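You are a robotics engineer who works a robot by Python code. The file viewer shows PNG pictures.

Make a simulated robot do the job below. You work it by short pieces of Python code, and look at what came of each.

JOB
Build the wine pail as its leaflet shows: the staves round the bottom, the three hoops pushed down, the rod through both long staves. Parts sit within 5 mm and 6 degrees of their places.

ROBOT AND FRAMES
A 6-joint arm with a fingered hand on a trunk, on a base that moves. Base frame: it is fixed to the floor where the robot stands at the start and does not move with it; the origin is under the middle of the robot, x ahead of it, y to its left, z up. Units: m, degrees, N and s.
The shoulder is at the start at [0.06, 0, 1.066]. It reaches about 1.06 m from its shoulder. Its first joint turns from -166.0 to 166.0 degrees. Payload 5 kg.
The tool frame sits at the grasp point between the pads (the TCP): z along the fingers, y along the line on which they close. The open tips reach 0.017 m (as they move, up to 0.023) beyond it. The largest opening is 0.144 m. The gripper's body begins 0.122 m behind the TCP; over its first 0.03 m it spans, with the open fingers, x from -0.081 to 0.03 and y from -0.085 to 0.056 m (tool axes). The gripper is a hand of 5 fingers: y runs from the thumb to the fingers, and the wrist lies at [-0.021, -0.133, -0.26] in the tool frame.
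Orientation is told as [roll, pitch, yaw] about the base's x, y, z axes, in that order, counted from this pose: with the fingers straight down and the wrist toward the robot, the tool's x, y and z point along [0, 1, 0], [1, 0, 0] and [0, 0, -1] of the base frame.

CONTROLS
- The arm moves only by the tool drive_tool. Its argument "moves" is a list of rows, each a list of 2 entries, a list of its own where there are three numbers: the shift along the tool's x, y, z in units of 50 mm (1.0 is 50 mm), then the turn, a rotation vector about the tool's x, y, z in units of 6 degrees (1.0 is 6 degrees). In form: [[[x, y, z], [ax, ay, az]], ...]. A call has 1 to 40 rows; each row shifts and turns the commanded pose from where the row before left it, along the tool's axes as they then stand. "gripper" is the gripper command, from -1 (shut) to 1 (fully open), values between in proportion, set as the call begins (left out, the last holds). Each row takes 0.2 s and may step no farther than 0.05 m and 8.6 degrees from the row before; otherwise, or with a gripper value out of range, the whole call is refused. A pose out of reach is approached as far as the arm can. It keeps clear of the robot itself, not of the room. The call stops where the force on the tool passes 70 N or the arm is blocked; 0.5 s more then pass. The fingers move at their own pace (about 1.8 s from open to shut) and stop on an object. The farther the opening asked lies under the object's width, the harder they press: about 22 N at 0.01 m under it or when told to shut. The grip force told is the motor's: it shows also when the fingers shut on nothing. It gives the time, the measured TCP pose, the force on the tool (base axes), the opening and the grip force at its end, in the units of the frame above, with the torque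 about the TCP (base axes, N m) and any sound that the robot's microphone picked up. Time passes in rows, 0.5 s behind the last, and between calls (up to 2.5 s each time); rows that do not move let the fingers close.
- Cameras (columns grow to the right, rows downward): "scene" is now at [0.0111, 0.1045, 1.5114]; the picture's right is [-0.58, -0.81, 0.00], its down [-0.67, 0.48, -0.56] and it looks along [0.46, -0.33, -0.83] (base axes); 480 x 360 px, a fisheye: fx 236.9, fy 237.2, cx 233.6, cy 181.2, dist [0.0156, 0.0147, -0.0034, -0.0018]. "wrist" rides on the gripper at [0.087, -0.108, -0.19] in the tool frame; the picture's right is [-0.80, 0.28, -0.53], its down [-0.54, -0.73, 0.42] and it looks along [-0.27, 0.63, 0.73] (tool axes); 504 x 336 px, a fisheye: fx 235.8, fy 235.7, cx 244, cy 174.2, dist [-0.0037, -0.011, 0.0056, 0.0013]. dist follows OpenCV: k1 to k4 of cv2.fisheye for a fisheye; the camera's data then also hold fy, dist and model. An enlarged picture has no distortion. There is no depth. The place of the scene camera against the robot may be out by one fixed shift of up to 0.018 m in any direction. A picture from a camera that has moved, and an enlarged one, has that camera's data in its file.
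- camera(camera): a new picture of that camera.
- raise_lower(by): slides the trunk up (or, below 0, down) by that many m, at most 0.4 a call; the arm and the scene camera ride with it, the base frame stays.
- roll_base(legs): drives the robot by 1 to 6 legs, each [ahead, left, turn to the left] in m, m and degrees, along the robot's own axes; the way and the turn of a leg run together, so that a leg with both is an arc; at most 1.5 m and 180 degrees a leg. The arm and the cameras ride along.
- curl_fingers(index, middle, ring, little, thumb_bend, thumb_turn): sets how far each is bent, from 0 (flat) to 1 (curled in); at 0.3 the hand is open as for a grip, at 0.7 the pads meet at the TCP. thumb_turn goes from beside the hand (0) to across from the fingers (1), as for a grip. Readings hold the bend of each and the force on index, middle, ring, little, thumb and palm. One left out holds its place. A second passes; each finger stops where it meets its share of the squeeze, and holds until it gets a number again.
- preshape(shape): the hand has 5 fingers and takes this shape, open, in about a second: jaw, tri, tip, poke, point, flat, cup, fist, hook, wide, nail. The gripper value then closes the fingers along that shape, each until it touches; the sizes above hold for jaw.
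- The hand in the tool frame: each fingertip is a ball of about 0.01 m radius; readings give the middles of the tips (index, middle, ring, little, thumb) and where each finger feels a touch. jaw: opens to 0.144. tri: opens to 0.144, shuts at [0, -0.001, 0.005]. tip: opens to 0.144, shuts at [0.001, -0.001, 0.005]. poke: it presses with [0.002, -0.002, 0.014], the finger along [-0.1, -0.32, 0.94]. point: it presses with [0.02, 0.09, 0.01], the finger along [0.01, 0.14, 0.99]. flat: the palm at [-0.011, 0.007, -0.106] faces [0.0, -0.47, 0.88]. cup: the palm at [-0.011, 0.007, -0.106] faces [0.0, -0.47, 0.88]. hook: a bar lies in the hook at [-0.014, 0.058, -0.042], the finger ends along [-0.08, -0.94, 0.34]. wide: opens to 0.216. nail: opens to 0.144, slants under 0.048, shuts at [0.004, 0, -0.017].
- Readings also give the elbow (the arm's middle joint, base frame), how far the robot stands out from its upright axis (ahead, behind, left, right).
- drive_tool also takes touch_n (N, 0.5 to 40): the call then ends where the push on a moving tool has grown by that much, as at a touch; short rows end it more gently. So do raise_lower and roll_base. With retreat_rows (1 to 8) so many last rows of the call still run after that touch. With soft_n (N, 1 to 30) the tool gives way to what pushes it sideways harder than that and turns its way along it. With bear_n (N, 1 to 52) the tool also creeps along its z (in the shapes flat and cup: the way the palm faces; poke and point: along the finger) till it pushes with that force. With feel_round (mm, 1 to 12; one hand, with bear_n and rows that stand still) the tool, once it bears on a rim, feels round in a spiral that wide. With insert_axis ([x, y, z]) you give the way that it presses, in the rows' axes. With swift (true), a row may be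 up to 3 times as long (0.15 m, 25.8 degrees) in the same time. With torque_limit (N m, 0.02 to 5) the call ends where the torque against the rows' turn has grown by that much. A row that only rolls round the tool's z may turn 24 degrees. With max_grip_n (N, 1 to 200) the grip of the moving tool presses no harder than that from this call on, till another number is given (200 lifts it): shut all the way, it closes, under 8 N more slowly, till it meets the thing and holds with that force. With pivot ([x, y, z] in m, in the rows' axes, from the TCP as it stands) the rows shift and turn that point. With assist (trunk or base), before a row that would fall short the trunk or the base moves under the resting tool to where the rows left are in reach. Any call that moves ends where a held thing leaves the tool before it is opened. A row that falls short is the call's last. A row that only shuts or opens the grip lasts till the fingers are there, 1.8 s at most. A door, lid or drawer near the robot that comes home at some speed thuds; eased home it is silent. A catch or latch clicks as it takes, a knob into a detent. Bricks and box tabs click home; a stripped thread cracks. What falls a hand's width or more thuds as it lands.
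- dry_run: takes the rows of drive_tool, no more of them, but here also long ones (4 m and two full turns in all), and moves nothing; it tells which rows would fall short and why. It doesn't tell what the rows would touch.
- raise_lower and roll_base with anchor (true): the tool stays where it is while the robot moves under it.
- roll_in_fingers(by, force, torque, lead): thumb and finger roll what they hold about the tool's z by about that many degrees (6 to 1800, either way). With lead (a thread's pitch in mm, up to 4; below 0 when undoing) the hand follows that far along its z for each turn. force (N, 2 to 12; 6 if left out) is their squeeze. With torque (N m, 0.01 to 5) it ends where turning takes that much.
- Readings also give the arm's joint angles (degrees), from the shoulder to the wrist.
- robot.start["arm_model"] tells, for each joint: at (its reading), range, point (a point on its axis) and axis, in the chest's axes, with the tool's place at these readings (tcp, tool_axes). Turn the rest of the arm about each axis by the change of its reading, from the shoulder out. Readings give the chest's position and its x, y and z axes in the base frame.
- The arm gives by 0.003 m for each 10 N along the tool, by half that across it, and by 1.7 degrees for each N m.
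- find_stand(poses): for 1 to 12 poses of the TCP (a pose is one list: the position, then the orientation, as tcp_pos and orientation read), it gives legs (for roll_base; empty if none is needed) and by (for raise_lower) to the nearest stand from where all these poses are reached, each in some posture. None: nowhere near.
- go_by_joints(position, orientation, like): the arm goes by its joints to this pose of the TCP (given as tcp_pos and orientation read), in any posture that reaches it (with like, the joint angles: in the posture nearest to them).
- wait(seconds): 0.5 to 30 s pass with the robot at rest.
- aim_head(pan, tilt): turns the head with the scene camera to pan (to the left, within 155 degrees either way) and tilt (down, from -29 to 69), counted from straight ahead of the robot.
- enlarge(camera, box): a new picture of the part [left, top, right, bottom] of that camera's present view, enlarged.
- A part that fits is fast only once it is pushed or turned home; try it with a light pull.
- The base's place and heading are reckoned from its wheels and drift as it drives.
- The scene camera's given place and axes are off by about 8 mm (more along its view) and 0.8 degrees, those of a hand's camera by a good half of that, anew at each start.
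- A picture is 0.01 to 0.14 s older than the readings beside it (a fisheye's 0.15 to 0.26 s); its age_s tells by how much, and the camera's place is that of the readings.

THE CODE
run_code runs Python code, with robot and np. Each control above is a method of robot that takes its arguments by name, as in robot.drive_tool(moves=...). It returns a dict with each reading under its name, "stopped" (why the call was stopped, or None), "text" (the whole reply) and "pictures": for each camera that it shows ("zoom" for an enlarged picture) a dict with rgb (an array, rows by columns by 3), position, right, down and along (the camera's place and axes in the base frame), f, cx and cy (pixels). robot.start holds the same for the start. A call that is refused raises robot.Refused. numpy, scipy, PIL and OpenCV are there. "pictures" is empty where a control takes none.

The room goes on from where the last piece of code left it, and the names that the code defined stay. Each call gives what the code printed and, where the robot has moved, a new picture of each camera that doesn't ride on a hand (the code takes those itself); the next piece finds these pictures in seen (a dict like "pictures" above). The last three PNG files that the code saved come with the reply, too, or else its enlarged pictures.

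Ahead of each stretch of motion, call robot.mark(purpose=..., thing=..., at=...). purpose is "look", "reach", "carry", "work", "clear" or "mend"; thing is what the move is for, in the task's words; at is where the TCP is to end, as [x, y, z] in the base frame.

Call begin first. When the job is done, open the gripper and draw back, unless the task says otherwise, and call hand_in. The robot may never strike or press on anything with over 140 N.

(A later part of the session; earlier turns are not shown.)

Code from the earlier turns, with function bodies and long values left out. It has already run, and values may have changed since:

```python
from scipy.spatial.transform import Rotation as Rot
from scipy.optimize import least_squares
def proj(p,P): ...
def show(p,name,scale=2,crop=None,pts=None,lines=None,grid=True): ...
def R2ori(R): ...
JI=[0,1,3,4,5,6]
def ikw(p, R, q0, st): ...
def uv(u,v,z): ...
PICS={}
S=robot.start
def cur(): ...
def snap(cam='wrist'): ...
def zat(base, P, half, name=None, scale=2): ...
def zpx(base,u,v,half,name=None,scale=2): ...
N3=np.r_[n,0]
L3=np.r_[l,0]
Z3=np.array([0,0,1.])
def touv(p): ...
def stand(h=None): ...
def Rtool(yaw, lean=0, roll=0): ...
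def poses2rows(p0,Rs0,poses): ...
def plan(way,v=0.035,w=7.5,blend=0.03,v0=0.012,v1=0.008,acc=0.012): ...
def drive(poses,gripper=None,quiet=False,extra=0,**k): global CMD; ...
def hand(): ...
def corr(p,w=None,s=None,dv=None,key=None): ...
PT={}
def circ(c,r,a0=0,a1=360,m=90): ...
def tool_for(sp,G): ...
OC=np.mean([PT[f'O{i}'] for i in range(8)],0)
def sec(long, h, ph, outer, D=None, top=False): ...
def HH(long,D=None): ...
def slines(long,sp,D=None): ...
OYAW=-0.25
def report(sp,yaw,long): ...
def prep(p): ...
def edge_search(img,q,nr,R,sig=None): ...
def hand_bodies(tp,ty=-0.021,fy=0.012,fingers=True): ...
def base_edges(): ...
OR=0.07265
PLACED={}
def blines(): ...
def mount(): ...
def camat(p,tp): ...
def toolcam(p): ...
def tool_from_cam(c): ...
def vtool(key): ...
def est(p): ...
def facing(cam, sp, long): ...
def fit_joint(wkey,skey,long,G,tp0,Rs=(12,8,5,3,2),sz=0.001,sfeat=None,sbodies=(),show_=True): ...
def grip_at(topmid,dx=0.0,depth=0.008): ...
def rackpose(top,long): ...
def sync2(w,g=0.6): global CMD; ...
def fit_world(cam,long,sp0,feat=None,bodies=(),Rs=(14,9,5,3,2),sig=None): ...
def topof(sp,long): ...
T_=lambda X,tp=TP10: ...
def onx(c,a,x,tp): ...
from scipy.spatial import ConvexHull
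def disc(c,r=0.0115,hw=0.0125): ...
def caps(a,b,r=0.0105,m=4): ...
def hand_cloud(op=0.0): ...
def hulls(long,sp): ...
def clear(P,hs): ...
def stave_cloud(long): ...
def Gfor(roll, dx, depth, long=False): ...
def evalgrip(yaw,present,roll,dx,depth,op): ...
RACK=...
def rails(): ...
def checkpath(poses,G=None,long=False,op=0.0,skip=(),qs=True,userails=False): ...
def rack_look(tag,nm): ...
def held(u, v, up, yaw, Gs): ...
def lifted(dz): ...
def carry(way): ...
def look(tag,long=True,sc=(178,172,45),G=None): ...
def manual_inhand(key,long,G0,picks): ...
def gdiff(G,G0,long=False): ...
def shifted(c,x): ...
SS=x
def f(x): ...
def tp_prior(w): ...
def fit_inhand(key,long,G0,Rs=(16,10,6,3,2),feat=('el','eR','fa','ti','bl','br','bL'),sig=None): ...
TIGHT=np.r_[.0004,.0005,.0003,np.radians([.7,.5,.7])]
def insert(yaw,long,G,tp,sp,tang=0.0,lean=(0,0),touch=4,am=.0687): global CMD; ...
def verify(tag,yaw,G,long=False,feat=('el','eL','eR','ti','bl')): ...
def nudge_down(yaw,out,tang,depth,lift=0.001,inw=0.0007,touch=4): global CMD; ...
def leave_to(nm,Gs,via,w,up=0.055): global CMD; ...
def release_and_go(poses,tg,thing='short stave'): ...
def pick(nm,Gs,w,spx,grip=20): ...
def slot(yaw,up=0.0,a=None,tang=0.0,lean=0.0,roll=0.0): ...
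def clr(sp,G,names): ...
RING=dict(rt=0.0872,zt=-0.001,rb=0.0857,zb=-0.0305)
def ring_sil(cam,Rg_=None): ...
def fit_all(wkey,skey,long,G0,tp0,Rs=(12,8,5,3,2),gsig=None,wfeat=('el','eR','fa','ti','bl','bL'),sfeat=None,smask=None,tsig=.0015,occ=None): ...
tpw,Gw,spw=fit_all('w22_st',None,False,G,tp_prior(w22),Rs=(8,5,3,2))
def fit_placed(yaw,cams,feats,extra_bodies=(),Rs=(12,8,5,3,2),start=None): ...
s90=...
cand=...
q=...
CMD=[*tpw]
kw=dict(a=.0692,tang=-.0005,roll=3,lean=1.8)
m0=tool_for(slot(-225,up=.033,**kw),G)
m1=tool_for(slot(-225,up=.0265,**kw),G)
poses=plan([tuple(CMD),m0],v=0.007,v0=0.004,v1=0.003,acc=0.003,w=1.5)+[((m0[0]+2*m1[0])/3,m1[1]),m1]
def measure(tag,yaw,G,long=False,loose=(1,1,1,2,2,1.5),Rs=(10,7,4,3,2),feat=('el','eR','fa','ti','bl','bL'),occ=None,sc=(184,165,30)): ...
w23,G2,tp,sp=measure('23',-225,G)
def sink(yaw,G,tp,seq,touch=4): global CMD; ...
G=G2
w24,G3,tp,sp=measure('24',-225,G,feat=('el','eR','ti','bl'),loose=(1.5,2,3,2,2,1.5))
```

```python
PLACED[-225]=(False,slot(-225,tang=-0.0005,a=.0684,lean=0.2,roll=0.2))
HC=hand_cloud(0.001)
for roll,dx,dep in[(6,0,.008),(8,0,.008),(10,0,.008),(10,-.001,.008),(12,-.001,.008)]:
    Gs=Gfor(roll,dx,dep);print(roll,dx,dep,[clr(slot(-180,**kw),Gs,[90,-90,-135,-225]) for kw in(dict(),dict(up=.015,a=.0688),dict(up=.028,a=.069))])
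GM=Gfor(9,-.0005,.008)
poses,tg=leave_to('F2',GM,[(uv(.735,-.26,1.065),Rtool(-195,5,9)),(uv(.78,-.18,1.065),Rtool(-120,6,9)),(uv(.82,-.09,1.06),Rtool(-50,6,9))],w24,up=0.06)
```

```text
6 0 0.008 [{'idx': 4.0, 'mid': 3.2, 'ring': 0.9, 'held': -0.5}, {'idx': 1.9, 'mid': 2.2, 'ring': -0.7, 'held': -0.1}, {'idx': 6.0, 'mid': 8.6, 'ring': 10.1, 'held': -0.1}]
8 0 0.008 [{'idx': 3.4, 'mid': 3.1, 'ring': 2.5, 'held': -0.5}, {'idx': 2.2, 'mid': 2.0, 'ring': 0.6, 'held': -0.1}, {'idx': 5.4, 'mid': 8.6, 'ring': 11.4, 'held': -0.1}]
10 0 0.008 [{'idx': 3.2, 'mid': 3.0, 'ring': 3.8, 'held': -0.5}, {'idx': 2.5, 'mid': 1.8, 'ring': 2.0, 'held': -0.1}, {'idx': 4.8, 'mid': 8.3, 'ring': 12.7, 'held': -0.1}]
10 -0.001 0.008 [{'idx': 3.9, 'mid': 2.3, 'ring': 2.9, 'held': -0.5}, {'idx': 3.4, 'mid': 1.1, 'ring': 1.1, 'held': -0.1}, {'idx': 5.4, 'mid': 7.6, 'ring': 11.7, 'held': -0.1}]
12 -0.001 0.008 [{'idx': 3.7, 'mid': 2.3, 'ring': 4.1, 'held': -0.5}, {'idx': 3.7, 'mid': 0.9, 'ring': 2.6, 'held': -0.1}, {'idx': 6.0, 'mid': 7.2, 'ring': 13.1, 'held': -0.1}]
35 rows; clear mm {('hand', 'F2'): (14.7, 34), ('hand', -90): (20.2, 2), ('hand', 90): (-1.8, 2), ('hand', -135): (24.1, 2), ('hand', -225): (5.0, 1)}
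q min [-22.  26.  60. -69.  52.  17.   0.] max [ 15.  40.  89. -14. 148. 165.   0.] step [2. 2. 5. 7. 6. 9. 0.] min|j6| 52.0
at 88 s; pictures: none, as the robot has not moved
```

```python
for roll,dx,dep in[(13,0,.008),(15,0,.008),(13,0.0003,.007)]:
    Gs=Gfor(roll,dx,dep);print(roll,dx,dep,[clr(slot(-180,**kw),Gs,[90,-90,-135,-225]) for kw in(dict(),dict(up=.015,a=.0688),dict(up=.028,a=.069))])
GM=Gfor(13,0,.008)
def leave_to(nm,Gs,via,w,up=0.055,off=(0,0),yaw=0):
    global CMD
    CMD=[*est(w)];p0,R0_=CMD;Rh=Rtool(yaw);d=Rh[:,0]*off[0]+Rh[:,1]*off[1]
    tg=tool_for(rackpose(RACK[nm],False),Gs);ax=Rtool(0,7)[:,2]
    way=[(p0+d*0.6+[0,0,0.012],R0_),(p0+d+[0,0,up],R0_)]+via+[(tg[0]-ax*0.06,tg[1]),(tg[0]-ax*0.036,tg[1])]
    poses=plan([tuple(CMD)]+way,blend=0.012,v0=0.007,acc=0.01)
    checkpath(poses,op=0.014);return poses,tg
poses,tg=leave_to('F2',GM,[(uv(.735,-.26,1.065),Rtool(-195,5,10)),(uv(.78,-.18,1.065),Rtool(-120,6,11)),(uv(.82,-.09,1.06),Rtool(-50,6,12))],w24,up=0.06,off=(-.008,.003),yaw=-225)
```

```text
13 0 0.008 [{'idx': 2.8, 'mid': 3.0, 'ring': 5.8, 'held': -0.5}, {'idx': 2.9, 'mid': 1.5, 'ring': 4.2, 'held': -0.1}, {'idx': 5.3, 'mid': 7.8, 'ring': 14.8, 'held': -0.1}]
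15 0 0.008 [{'idx': 1.2, 'mid': 2.9, 'ring': 7.3, 'held': -0.5}, {'idx': 1.5, 'mid': 1.3, 'ring': 5.7, 'held': -0.1}, {'idx': 4.3, 'mid': 7.5, 'ring': 16.2, 'held': -0.1}]
13 0.0003 0.007 [{'idx': 2.5, 'mid': 3.1, 'ring': 6.0, 'held': -0.5}, {'idx': 2.7, 'mid': 1.7, 'ring': 4.4, 'held': -0.1}, {'idx': 5.0, 'mid': 8.0, 'ring': 14.9, 'held': -0.1}]
36 rows; clear mm {('hand', 'F2'): (15.6, 35), ('hand', -90): (15.7, 2), ('hand', 90): (4.4, 2), ('hand', -135): (19.6, 1), ('hand', -225): (7.7, 1)}
q min [-23.  26.  58. -71.  55.  17.   0.] max [ 15.  41.  89. -13. 150. 166.   0.] step [2. 2. 4. 7. 6. 9. 0.] min|j6| 55.0
at 88 s; pictures: none, as the robot has not moved
```

```python
r=release_and_go(poses,tg)
w25,spx=rack_look('25','F2')
PICS['s25']=snap('scene');PICS['s25_st']=zpx(PICS['s25'],178,172,45,'b.png')
PICS['w25_h1']=zat(w25,uv(.72,.035,.84),60,'c.png')
```

```text
[-1.1, -0.1, -0.8] [0.0, 0.1, 0.0, 0.1, 0.0, 0.0] 0.039
{'stopped': None, 'clock': 98.2, 'tcp_pos': [0.8267, -0.1921, 1.0273], 'orientation': [-13.0, 7.1, -11.0], 'contact_force': [-1.3, 0.6, 0.3], 'wrist_torque': [-0.04, 0.04, 0.04], 'gripper_width': 0.039, 'finger_force': 0.1, 'joint angles': [-22.9, 27.1, 0.0, 84.2, -43.6, 55.3, 18.7], 'chest position': [0.0956, -0.2412, 1.1162]}
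   joints allow a turn about the tool's z of : [80.0, -100.0]
rows 37 uvz [ 0.8483 -0.0279  1.0273] err mm [-0.867   0.1024 -0.4178] deg [0.0193 0.0981 0.2   ]
edge pts 70 median |r| px 0.26 inliers 0.94
F2 top [ 0.8503 -0.0283  0.9995] was [ 0.8492 -0.0278  0.9995] rot [ 0.9419 -0.0199  0.2744]
at 98 s; pictures: scene, a.png, b.png, c.png
```

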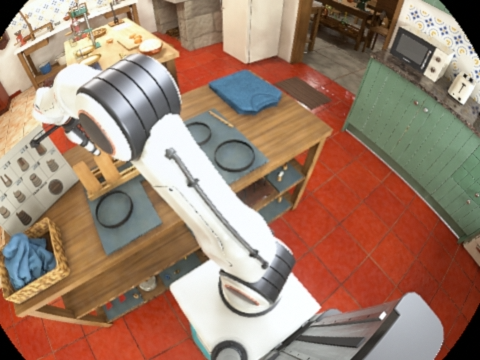

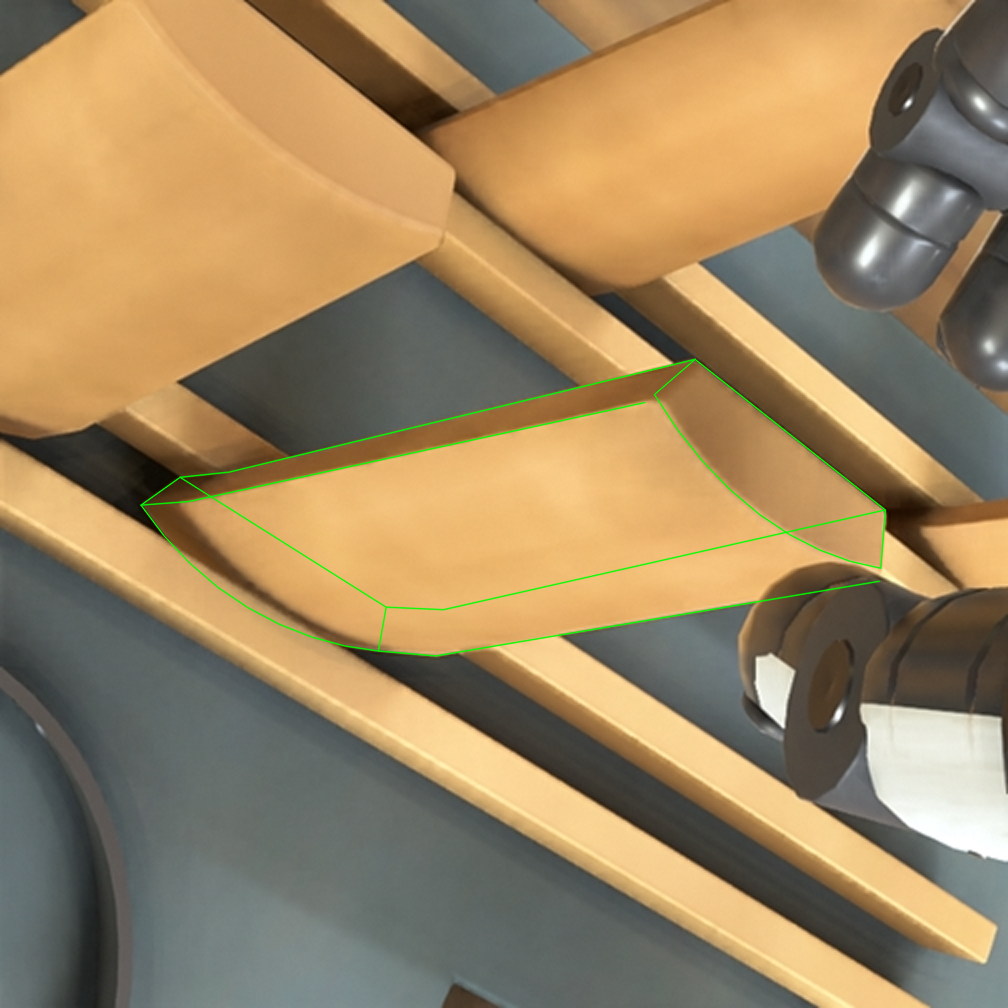

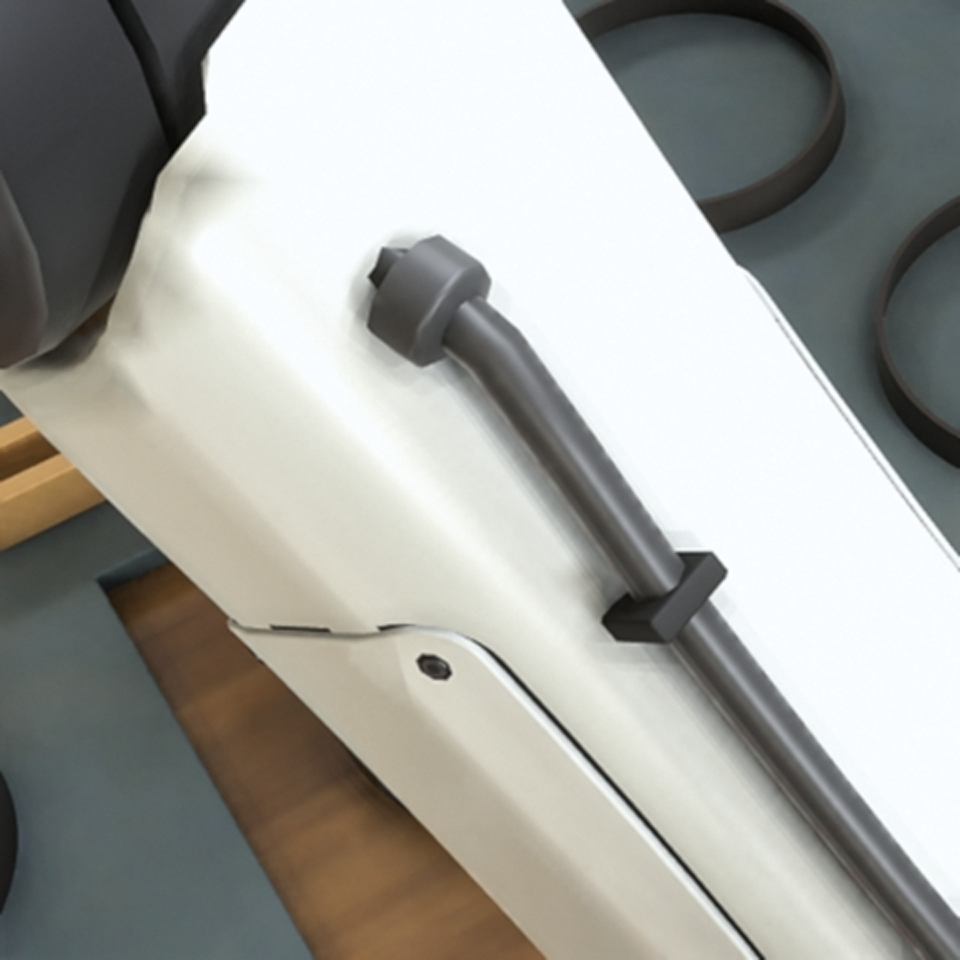

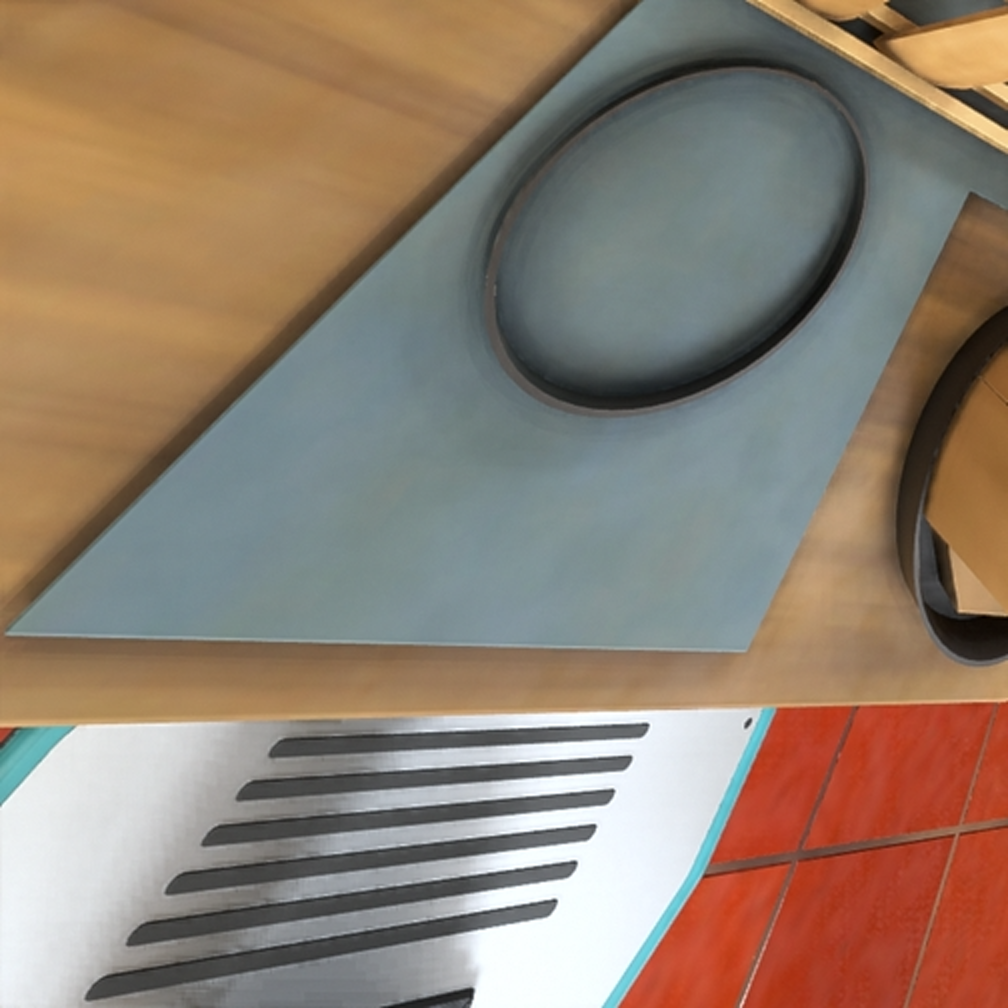

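```python
def Gfor(roll,dx,depth,long=False):
    Rs=Rot.from_euler('x',7,degrees=True).as_matrix();Rt=Rs@Rot.from_euler('y',-roll,degrees=True).as_matrix()
    pt=sec(long,HH(long),0,0)+Rs@[dx,-0.005,depth]
    return Rt.T@(-pt),Rt.T
GM=Gfor(13,0,.008)
pick('F2',GM,w25,spx)
hov=tool_for(slot(-180,up=0.036,a=.086),GM);hov2=(hov[0]+[0,0,.008]+N3*0.002,hov[1])
way=[held(.82,-.055,.053,-10,GM),held(.785,-.13,.053,-60,GM),held(.77,-.20,.053,-125,GM),held(.745,-.24,.05,-170,GM),hov2,hov]
poses=carry(way);checkpath(poses,GM);print(robot.dry_run(moves=poses2rows(*CMD,poses))['text'])
```

```text
{'stopped': None, 'clock': 101.1, 'tcp_pos': [0.8205, -0.1912, 0.9938], 'orientation': [-13.0, 7.1, -11.1], 'contact_force': [0.9, -0.2, -0.2], 'wrist_torque': [-0.03, -0.01, -0.02], 'gripper_width': 0.0109, 'finger_force': 14.0, 'joint angles': [-22.9, 28.1, 0.0, 87.9, -44.5, 50.5, 23.3], 'chest position': [0.0956, -0.2411, 1.1162]}
   mean force : [-0.03, 0.17, 0.14]
   touch : [[0.0119, 0.0037, 0.0061], None, None, None, [0.0008, -0.0101, 0.0038]]
   joints allow a turn about the tool's z of : [90.0, -100.0]
rows 2 uvz [ 0.842  -0.0282  0.9938] err mm [-1.7899  0.2101  1.631 ] deg [0.0193 0.0981 0.1   ]
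{'shape': 'tri', 'bend': [0.67, 0.67, 0.95, 0.96, 0.66, 1.0], 'finger forces': [1.0, 0.0, 0.1, 0.1, 0.9, 0.0], 'fingertips': [[0.0117, 0.0126, 0.0066], [-0.0125, 0.0156, 0.0053], [-0.0349, -0.0096, -0.078], [-0.0506, -0.0122, -0.0875], [-0.0001, -0.0209, 0.0058]], 'gripper_width': 0.0109, 'finger_force': 14.0}
30 rows; clear mm {('hand', 'B2'): (24.6, 0), ('hand', -90): (22.6, 29), ('hand', 90): (8.6, 29), ('hand', -135): (14.8, 29), ('hand', -225): (10.0, 29), ('held', 'F1'): (23.7, 0), ('held', -135): (7.8, 29), ('held', -225): (7.3, 29)}
q min [-23.  23.  62. -65.  51.  20.   0.] max [  6.  40.  89. -39. 140. 122.   0.] step [2. 2. 4. 5. 5. 7. 0.] min|j6| 51.0
every row is in reach
fingertips at the last pose, as now bent (base frame): [[0.652, -0.39, 1.011], [0.654, -0.366, 1.017], [0.669, -0.366, 1.105], [0.672, -0.353, 1.119], [0.687, -0.386, 1.018]]
at 101 s; pictures: scene
```

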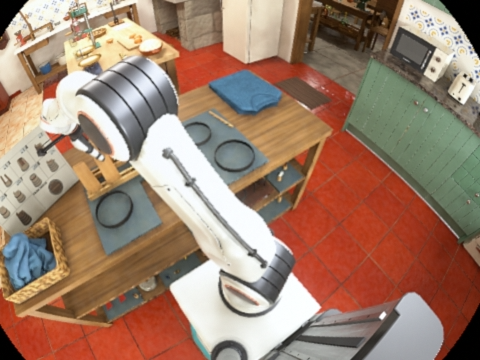

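```python
r=drive([],extra=2,quiet=True);hand();print(S['touch'])
```

```text
{'shape': 'tri', 'bend': [0.68, 0.69, 1.0, 1.0, 0.67, 1.0], 'finger forces': [10.2, 8.4, 0.0, 0.1, 18.4, 0.0], 'fingertips': [[0.0133, 0.0125, 0.0052], [-0.013, 0.013, 0.0047], [-0.0354, -0.0101, -0.0895], [-0.0508, -0.01, -0.0968], [0.0003, -0.0172, 0.0049]], 'gripper_width': 0.0102, 'finger_force': 20.1}
[[0.0128, 0.006, 0.0044], [-0.0135, 0.0061, 0.0054], None, None, [0.0008, -0.0082, 0.0039]]
at 102 s; pictures: scene
```

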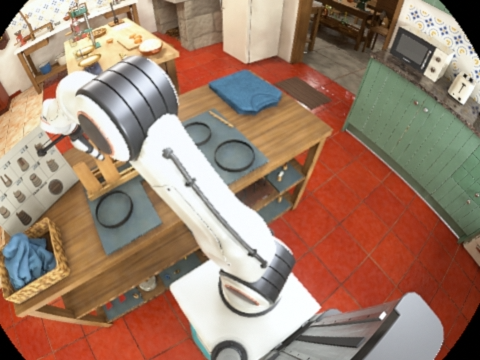

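```python
robot.mark(purpose='carry',thing='short stave',at=list(map(float,tool_for(slot(-180),GM)[0])))
r=drive(poses,extra=1)
w26=look('26',False,G=GM,sc=(178,165,36))
G=fit_inhand('w26_st',False,GM,Rs=(20,14,9,6,3,2),feat=('el','eR','fa','ti','bl','bL'));gdiff(G,GM)
tp,G,sp=fit_all('w26_st',None,False,G,tp_prior(w26),Rs=(12,8,5,3,2),gsig=TIGHT);report(sp,-180,False);print('tool - cmd',touv(tp[0]-CMD[0])*1000)
show(shifted(corr(PICS['s26_st']),SS),'b.png',lines=slines(False,sp));show(PICS['w26_st'],'c.png')
```

```text
{'stopped': None, 'clock': 109.2, 'tcp_pos': [0.6667, -0.3836, 1.0218], 'orientation': [-12.9, 6.8, 168.5], 'contact_force': [0.1, -0.4, -1.1], 'wrist_torque': [0.0, 0.02, 0.01], 'gripper_width': 0.0096, 'finger_force': 20.2, 'joint angles': [5.6, 34.1, 0.0, 74.4, -38.8, 129.1, 122.6], 'chest position': [0.0952, -0.2416, 1.1161]}
   touch : [[0.0131, 0.0061, 0.0051], [-0.0122, 0.006, 0.0061], None, None, [0.0017, -0.0088, 0.0043]]
   joints allow a turn about the tool's z of : [60.0, -140.0]
rows 31 uvz [ 0.7285 -0.2468  1.0218] err mm [ 0.6039 -0.1771  0.9865] deg [-0.0575  0.2158 -0.062 ]
edge pts 80 median |r| px 0.13 inliers 0.99
top shift [2.3954 1.4245 0.8291] foot shift [ 3.9465 -1.1986  0.5446] rot [0.91   0.4728 0.6025]
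edge pts 122 median |r| px 0.21 inliers 0.94
used [10, 28, 84] shift uvz [ 0.5 -0.4  4.7] deg [-0.   -0.02  0.01] bias [ 1.86  0.    0.   -0.  ]
foot: tang 4.6 a 88.2 up 40.4 | top: tang 2.9 a 69.6 up 206.0 | lean 0.8 roll 0.5 twist 0.5
tool - cmd [ 1.2898 -0.5211  5.0012]
at 109 s; pictures: scene, a.png, b.png, c.png
```

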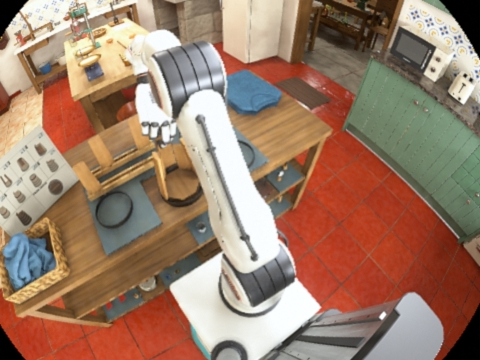

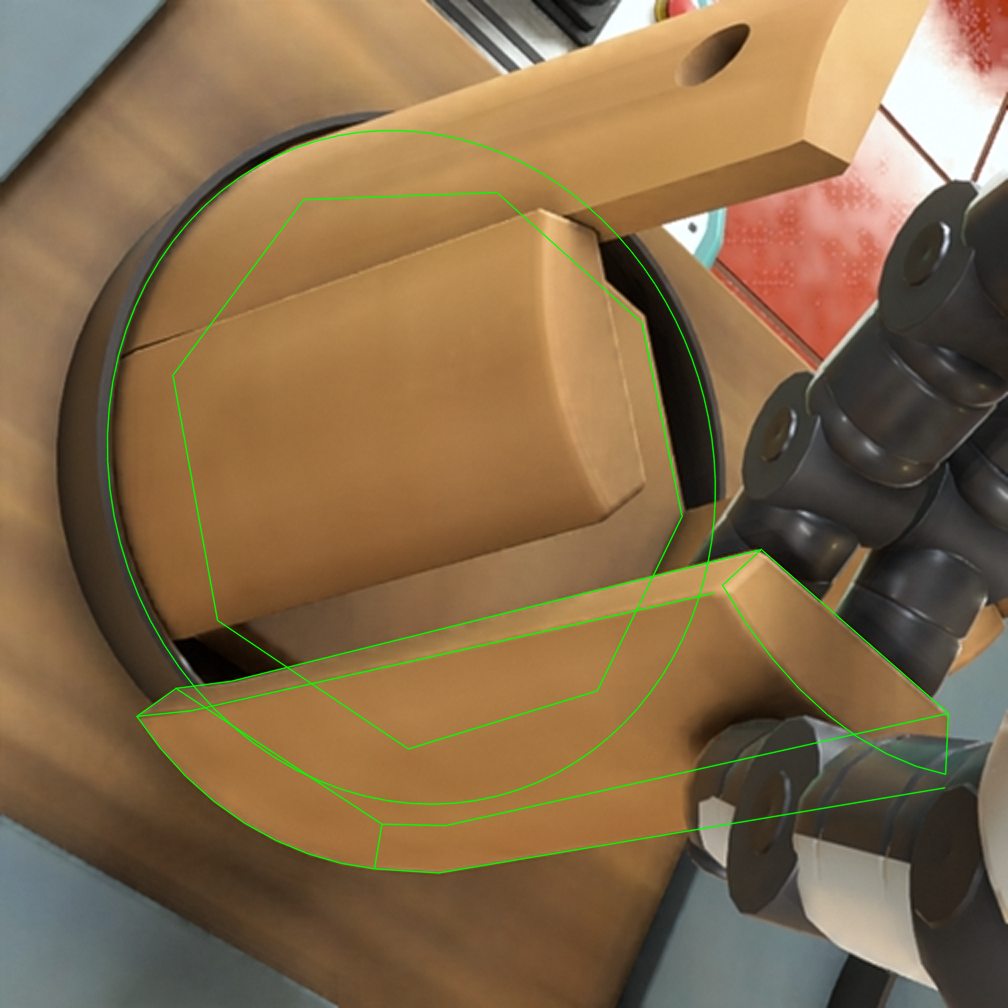

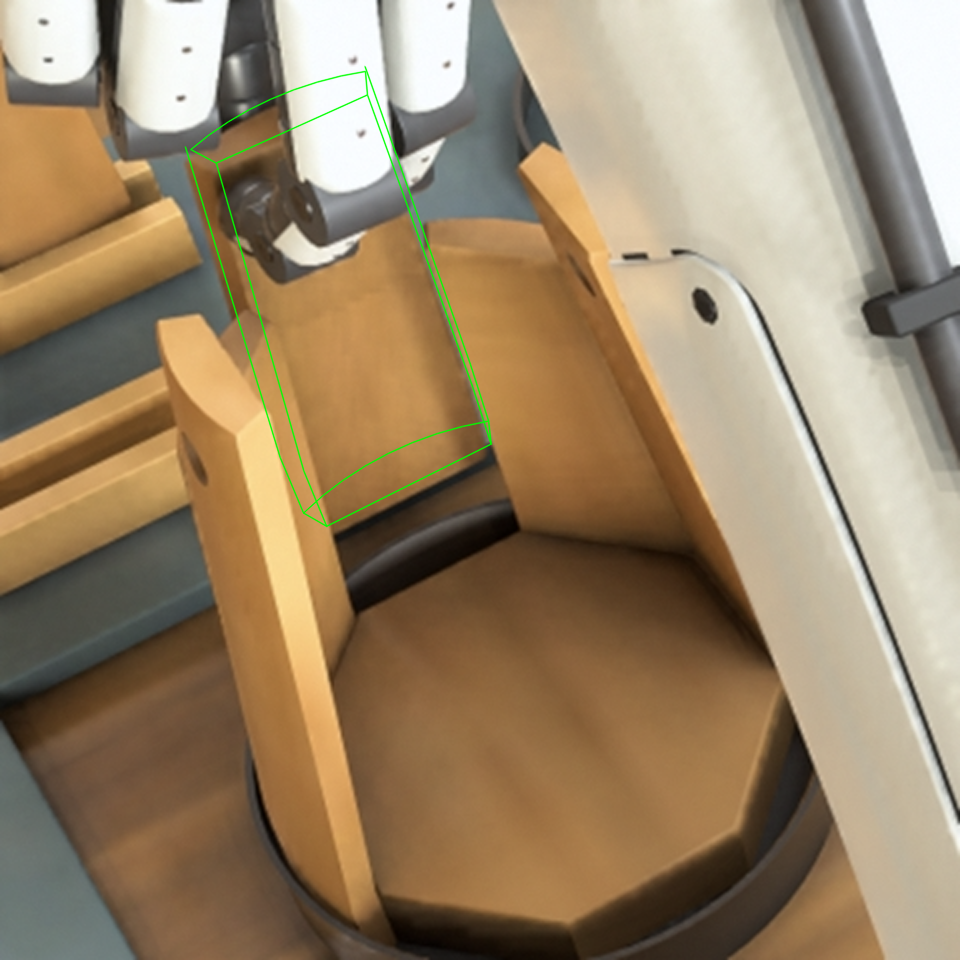

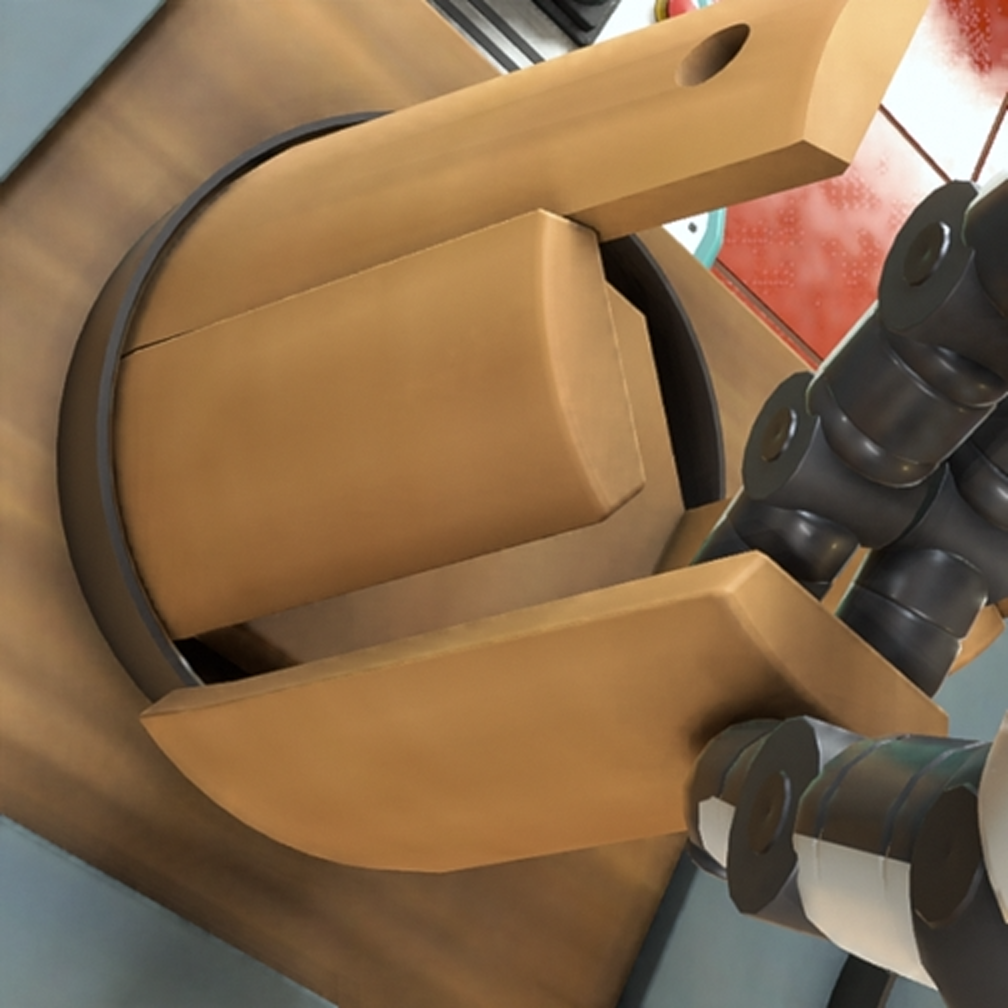

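```python
def autofit(model,x0,sig,views,Rs=(14,9,5,3,2),gmin=0.012,verbose=False):
    x=np.array(x0,float)
    for R in Rs:
        data=[]
        for (cam,P,Tn,m),img in zip(model(x),views):
            q=proj(cam,P);d=proj(cam,Tn)-q;d/=np.linalg.norm(d,axis=1)[:,None];nr=np.c_[-d[:,1],d[:,0]]
            H,W=img.shape[:2];ok=m&(q[:,0]>3)&(q[:,1]>3)&(q[:,0]<W-4)&(q[:,1]<H-4)
            t,g=edge_search(img,q,nr,R);ok&=g>gmin
            data.append((q+t[:,None]*nr,nr,ok))
        c=max(0.6,R/6)
        def raw(x):return np.concatenate([((proj(cam,P)-tq)*nr).sum(1)[ok] for (cam,P,_,_),(tq,nr,ok) in zip(model(x),data)])
        def f(x):
            r=raw(x)/1.5;return np.r_[np.sign(r)*c*np.sqrt(np.log1p((r/c)**2)),(x-x0)/sig]
        s=least_squares(f,x,x_scale=sig,max_nfev=15);x=s.x
    r=raw(x)
    if verbose:print('edge pts',len(r),'median |r| px %.2f'%np.median(np.abs(r)),'inliers %.2f'%(np.abs(r)<1.2).mean())
    return x,data
G=fit_inhand('w26_st',False,GM,Rs=(20,14,9,6,3,2),feat=('el','eR','fa','ti','bl','bL'));gdiff(G,GM)
tp,G,sp=fit_all('w26_st',None,False,G,tp_prior(w26),Rs=(8,5,3,2),gsig=TIGHT);report(sp,-180,False);print('tool - cmd',touv(tp[0]-CMD[0])*1000)
cw=camat(PICS['w26_st'],tp);cs=shifted(corr(PICS['s26_st']),SS)
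s225=fit_placed(-225,[cw],[('eR','ti','br','ta','bl')],[hand_bodies(tp)],Rs=(16,12,8,5,3,2))
s90=fit_placed(90,[cw],[('eL','ti','br','ta')],[hand_bodies(tp)],Rs=(16,12,8,5,3,2))
show(cw,'a.png',lines=slines(False,sp)+blines()+slines(False,s225)+slines(True,s90))
show(cs,'b.png',lines=slines(False,sp)+slines(False,s225)+slines(*PLACED[-135]))
```

```text
edge pts 80 median |r| px 0.22 inliers 0.96
top shift [2.3209 1.466  0.8837] foot shift [ 3.9309 -1.1965  0.5942] rot [0.9238 0.4922 0.6107]
edge pts 120 median |r| px 0.21 inliers 0.93
used [10, 26, 84] shift uvz [-1.2 -0.1  0.3] deg [0.02 0.05 0.  ] bias [-0.04  0.   -0.   -0.  ]
foot: tang 4.3 a 86.3 up 35.9 | top: tang 2.5 a 67.9 up 201.4 | lean 0.8 roll 0.5 twist 0.6
tool - cmd [-0.3939 -0.1944  0.5437]
edge pts 55 median |r| px 0.49 inliers 0.98
foot: tang 2.3 a 68.2 up -0.1 | top: tang 2.0 a 54.3 up 166.0 | lean -0.8 roll 0.1 twist 0.2
edge pts 38 median |r| px 0.26 inliers 0.82
foot: tang 0.9 a 69.5 up 0.0 | top: tang 1.8 a 44.3 up 213.6 | lean 0.9 roll -0.2 twist -0.0
at 109 s; pictures: a.png, b.png
```

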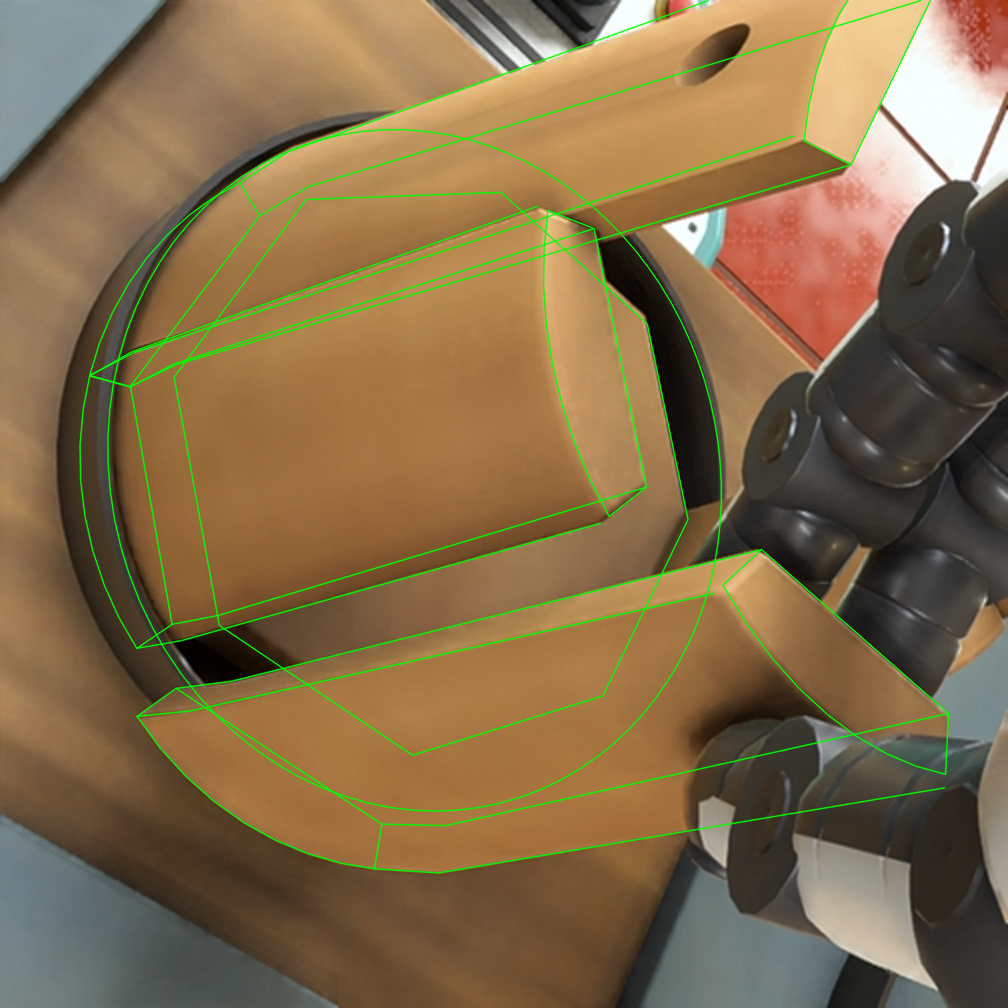

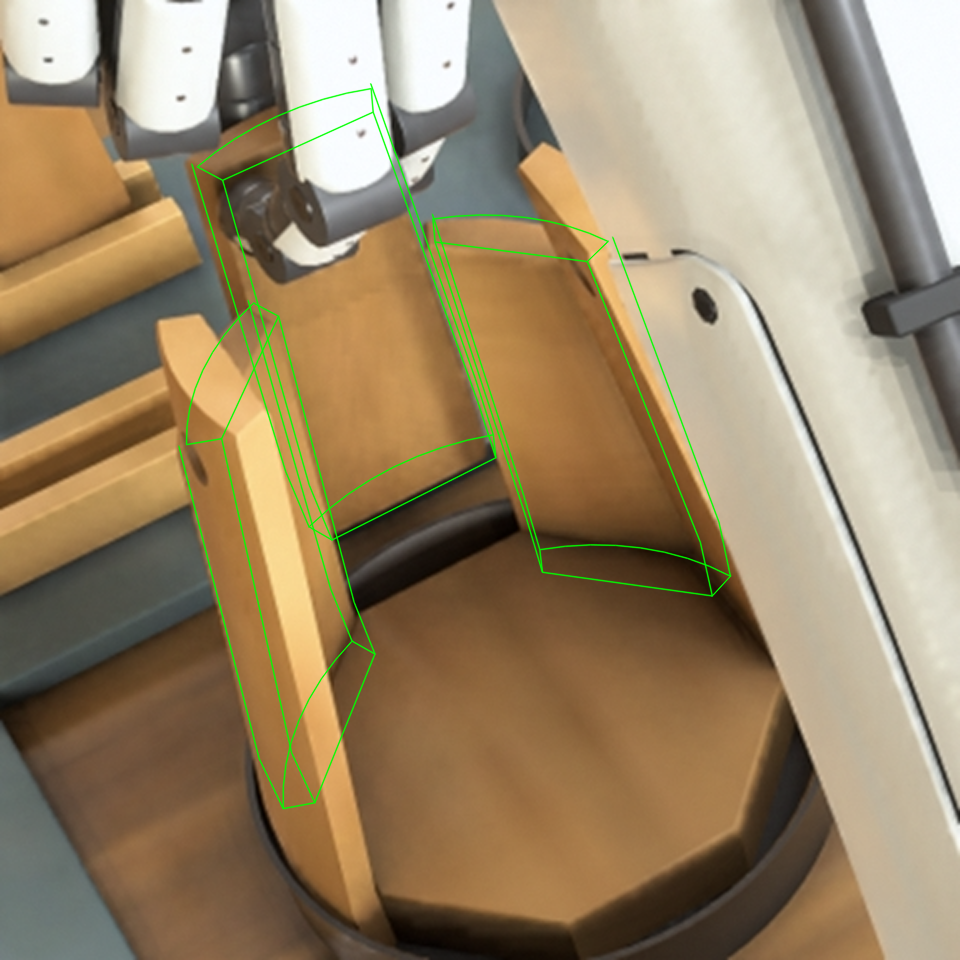

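```python
Pr,Tr,_,mr=ring_sil(cw);show(cw,'a.png',lines=blines()+[circ(OC+Z3*RING['zt'],RING['rt']),circ(OC+Z3*RING['zb'],RING['rb'])],pts=np.array([PT['N2']]))
Pq,_,_,_=ring_sil(cs);show(cs,'b.png',lines=blines(),pts=np.r_[Pq,[PT['N1']]])
print(touv(est(w26)[0]),touv(cur()[0]),touv(CMD[0]),touv(tp[0]),R2ori(est(w26)[1]),R2ori(CMD[1]),R2ori(tp[1]))
```

```text
[ 0.7295 -0.247   1.0213] [ 0.7285 -0.2468  1.0218] [ 0.7279 -0.2467  1.0208] [ 0.7275 -0.2469  1.0214] [-12.8927   6.8319 168.5418] [-13.     7.   168.55] [-12.9412   6.8299 168.5446]
at 109 s; pictures: a.png, b.png
```

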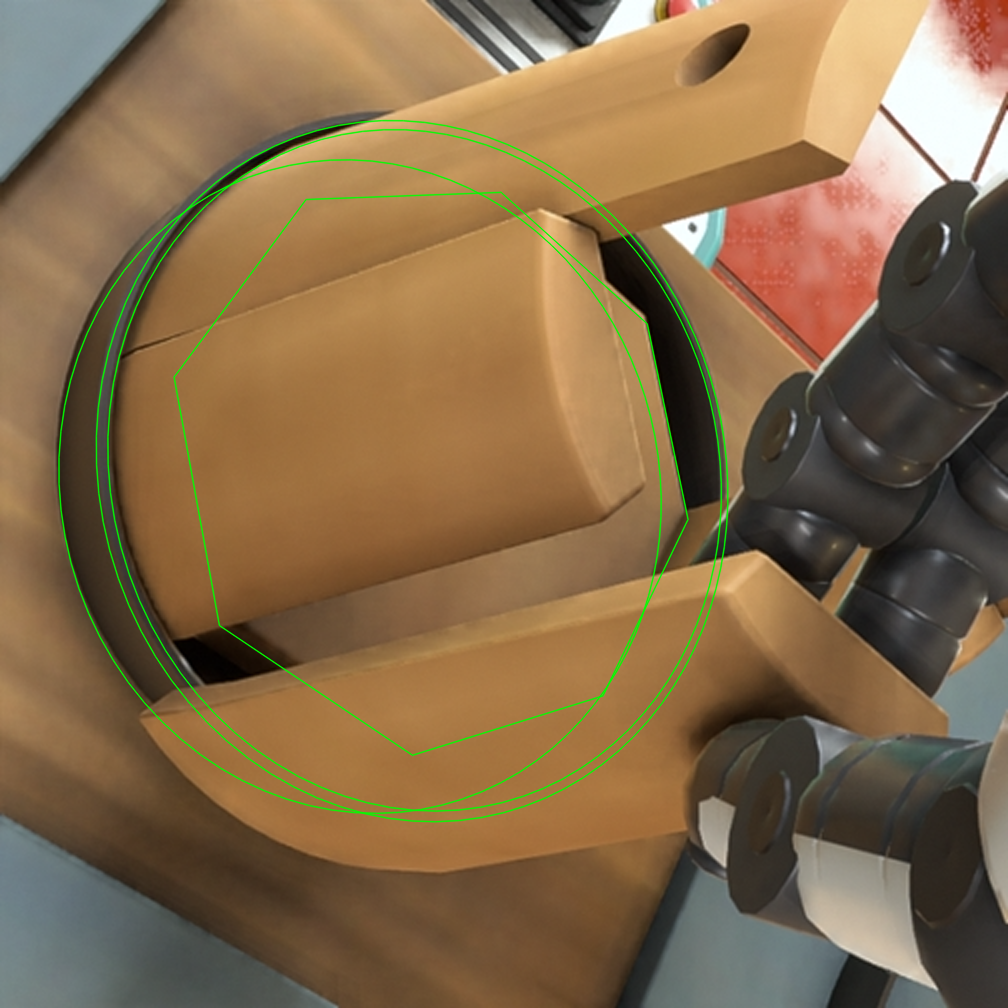

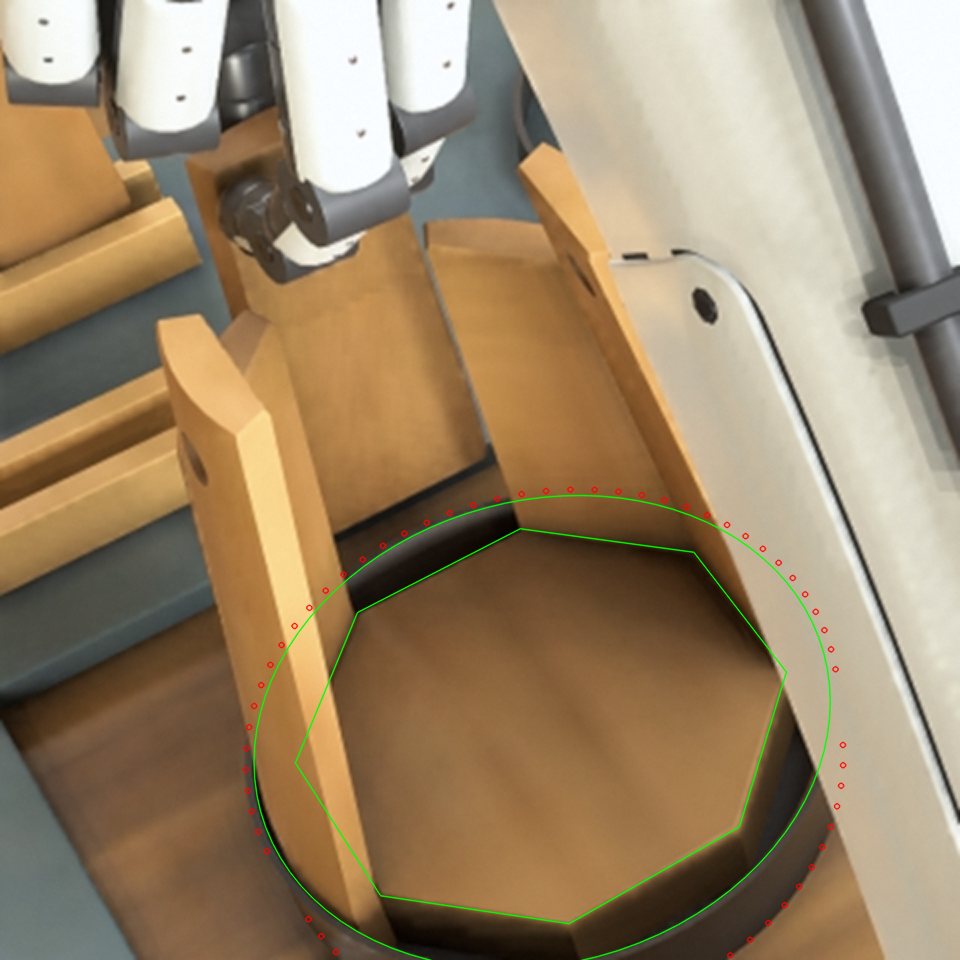

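```python
def visible(cam,P,hs,infl=0.001):
    o=cam['position'];m=np.ones(len(P),bool)
    for h in hs:
        N,d=h[:,:3],h[:,3]-infl;D=P-o;den=D@N.T;num=-(N@o+d)
        with np.errstate(divide='ignore',invalid='ignore'):t=num/den
        tin=np.where(den<0,t,-np.inf).max(1);tout=np.where(den>0,t,np.inf).min(1)
        m&=~((tin<tout)&(tin<1-0.003/np.linalg.norm(D,axis=1)))
    return m
def allhulls(skip=()):return sum([hulls(*v) for k,v in PLACED.items() if k not in skip],[])
def hand_hulls(tp,**k):return [ConvexHull(b).equations for b in hand_bodies(tp,**k)]
def base_feats(cam,hs,fine):
    P,T=base_edges();Pr,Tr,near,mr=ring_sil(cam);out=[(P,T,visible(cam,P,hs)),(Pr,Tr,mr&visible(cam,Pr,hs))]
    if fine:
        a=np.radians(np.arange(0,360,5.));d=np.c_[np.cos(a),np.sin(a),0*a];t=np.c_[-d[:,1],d[:,0],0*a]*.001
        Po=OC+d*RING['rt']+Z3*RING['zt'];Pi=OC+d*0.0849+Z3*RING['zt']
        out+=[(Po,Po+t,near&mr&visible(cam,Po,hs)),(Pi,Pi+t,near&visible(cam,Pi,hs))]
    return [np.concatenate([o[i] for o in out]) for i in range(3)]
def fit_tool(wkey,tp0,extra=(),Rs=(10,7,5),tsig=.002):
    pw=PICS[wkey];hs=allhulls()+hand_hulls(tp0)+list(extra);x=np.zeros(6)
    tpx=lambda x:(tp0[0]+x[:3],Rot.from_rotvec(x[3:6]).as_matrix()@tp0[1]);sg=np.r_[tsig,tsig,.0007,np.radians([.12]*3)]
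    P,T,m=base_feats(camat(pw,tp0),hs,False)
    x,_=autofit(lambda x:[(camat(pw,tpx(x)),P,T,m)],x,sg,[prep(pw)],Rs,gmin=.04)
    x1=x.copy();P,T,m=base_feats(camat(pw,tpx(x)),hs,True)
    x,_=autofit(lambda y:[(camat(pw,tpx(x1+y)),P,T,m)],np.zeros(6),sg*[1,1,.3,1,1,1],[prep(pw)],(2.5,2,2),gmin=.03,verbose=True)
    x=x+x1;print('tool shift uvz',(touv(x[:3])*1000).round(1),np.degrees(x[3:]).round(2));return tpx(x)
def blines():
    return [circ(OC+Z3*RING['zt'],0.0849),circ(OC+Z3*RING['zt'],RING['rt']),np.array([OC+OR*(np.cos(a)*N3+np.sin(a)*L3) for a in np.radians(22.5+OYAW+45*np.arange(9))])]
comp=lambda t,g:(t[0]+t[1]@g[0],t[1]@g[1])
t0=tp_prior(w26);tp=fit_tool('w26_st',t0,hulls(False,comp(t0,G)));sp=comp(tp,G);report(sp,-180,False)
cw=camat(PICS['w26_st'],tp)
s225=fit_placed(-225,[cw],[('eR','ti','br','ta','bl')],[hand_bodies(tp)],Rs=(16,12,8,5,3,2))
s90=fit_placed(90,[cw],[('eL','ti','br','ta')],[hand_bodies(tp)],Rs=(16,12,8,5,3,2))
show(cw,'a.png',lines=slines(False,sp)+blines())
show(cs,'b.png',lines=slines(False,sp)+slines(False,s225)+slines(*PLACED[-135]))
```

```text
edge pts 63 median |r| px 0.56 inliers 0.81
tool shift uvz [-1.7 -0.2  0.3] [0.02 0.03 0.  ]
foot: tang 4.4 a 85.9 up 35.9 | top: tang 2.6 a 67.4 up 201.5 | lean 0.8 roll 0.5 twist 0.6
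edge pts 56 median |r| px 0.46 inliers 0.98
foot: tang 2.6 a 68.2 up -0.1 | top: tang 2.4 a 54.0 up 165.9 | lean -0.7 roll 0.0 twist 0.2
edge pts 40 median |r| px 0.31 inliers 0.93
foot: tang 1.3 a 69.8 up 0.0 | top: tang -0.9 a 44.4 up 213.5 | lean 1.0 roll 0.7 twist -1.2
at 109 s; pictures: a.png, b.png
```

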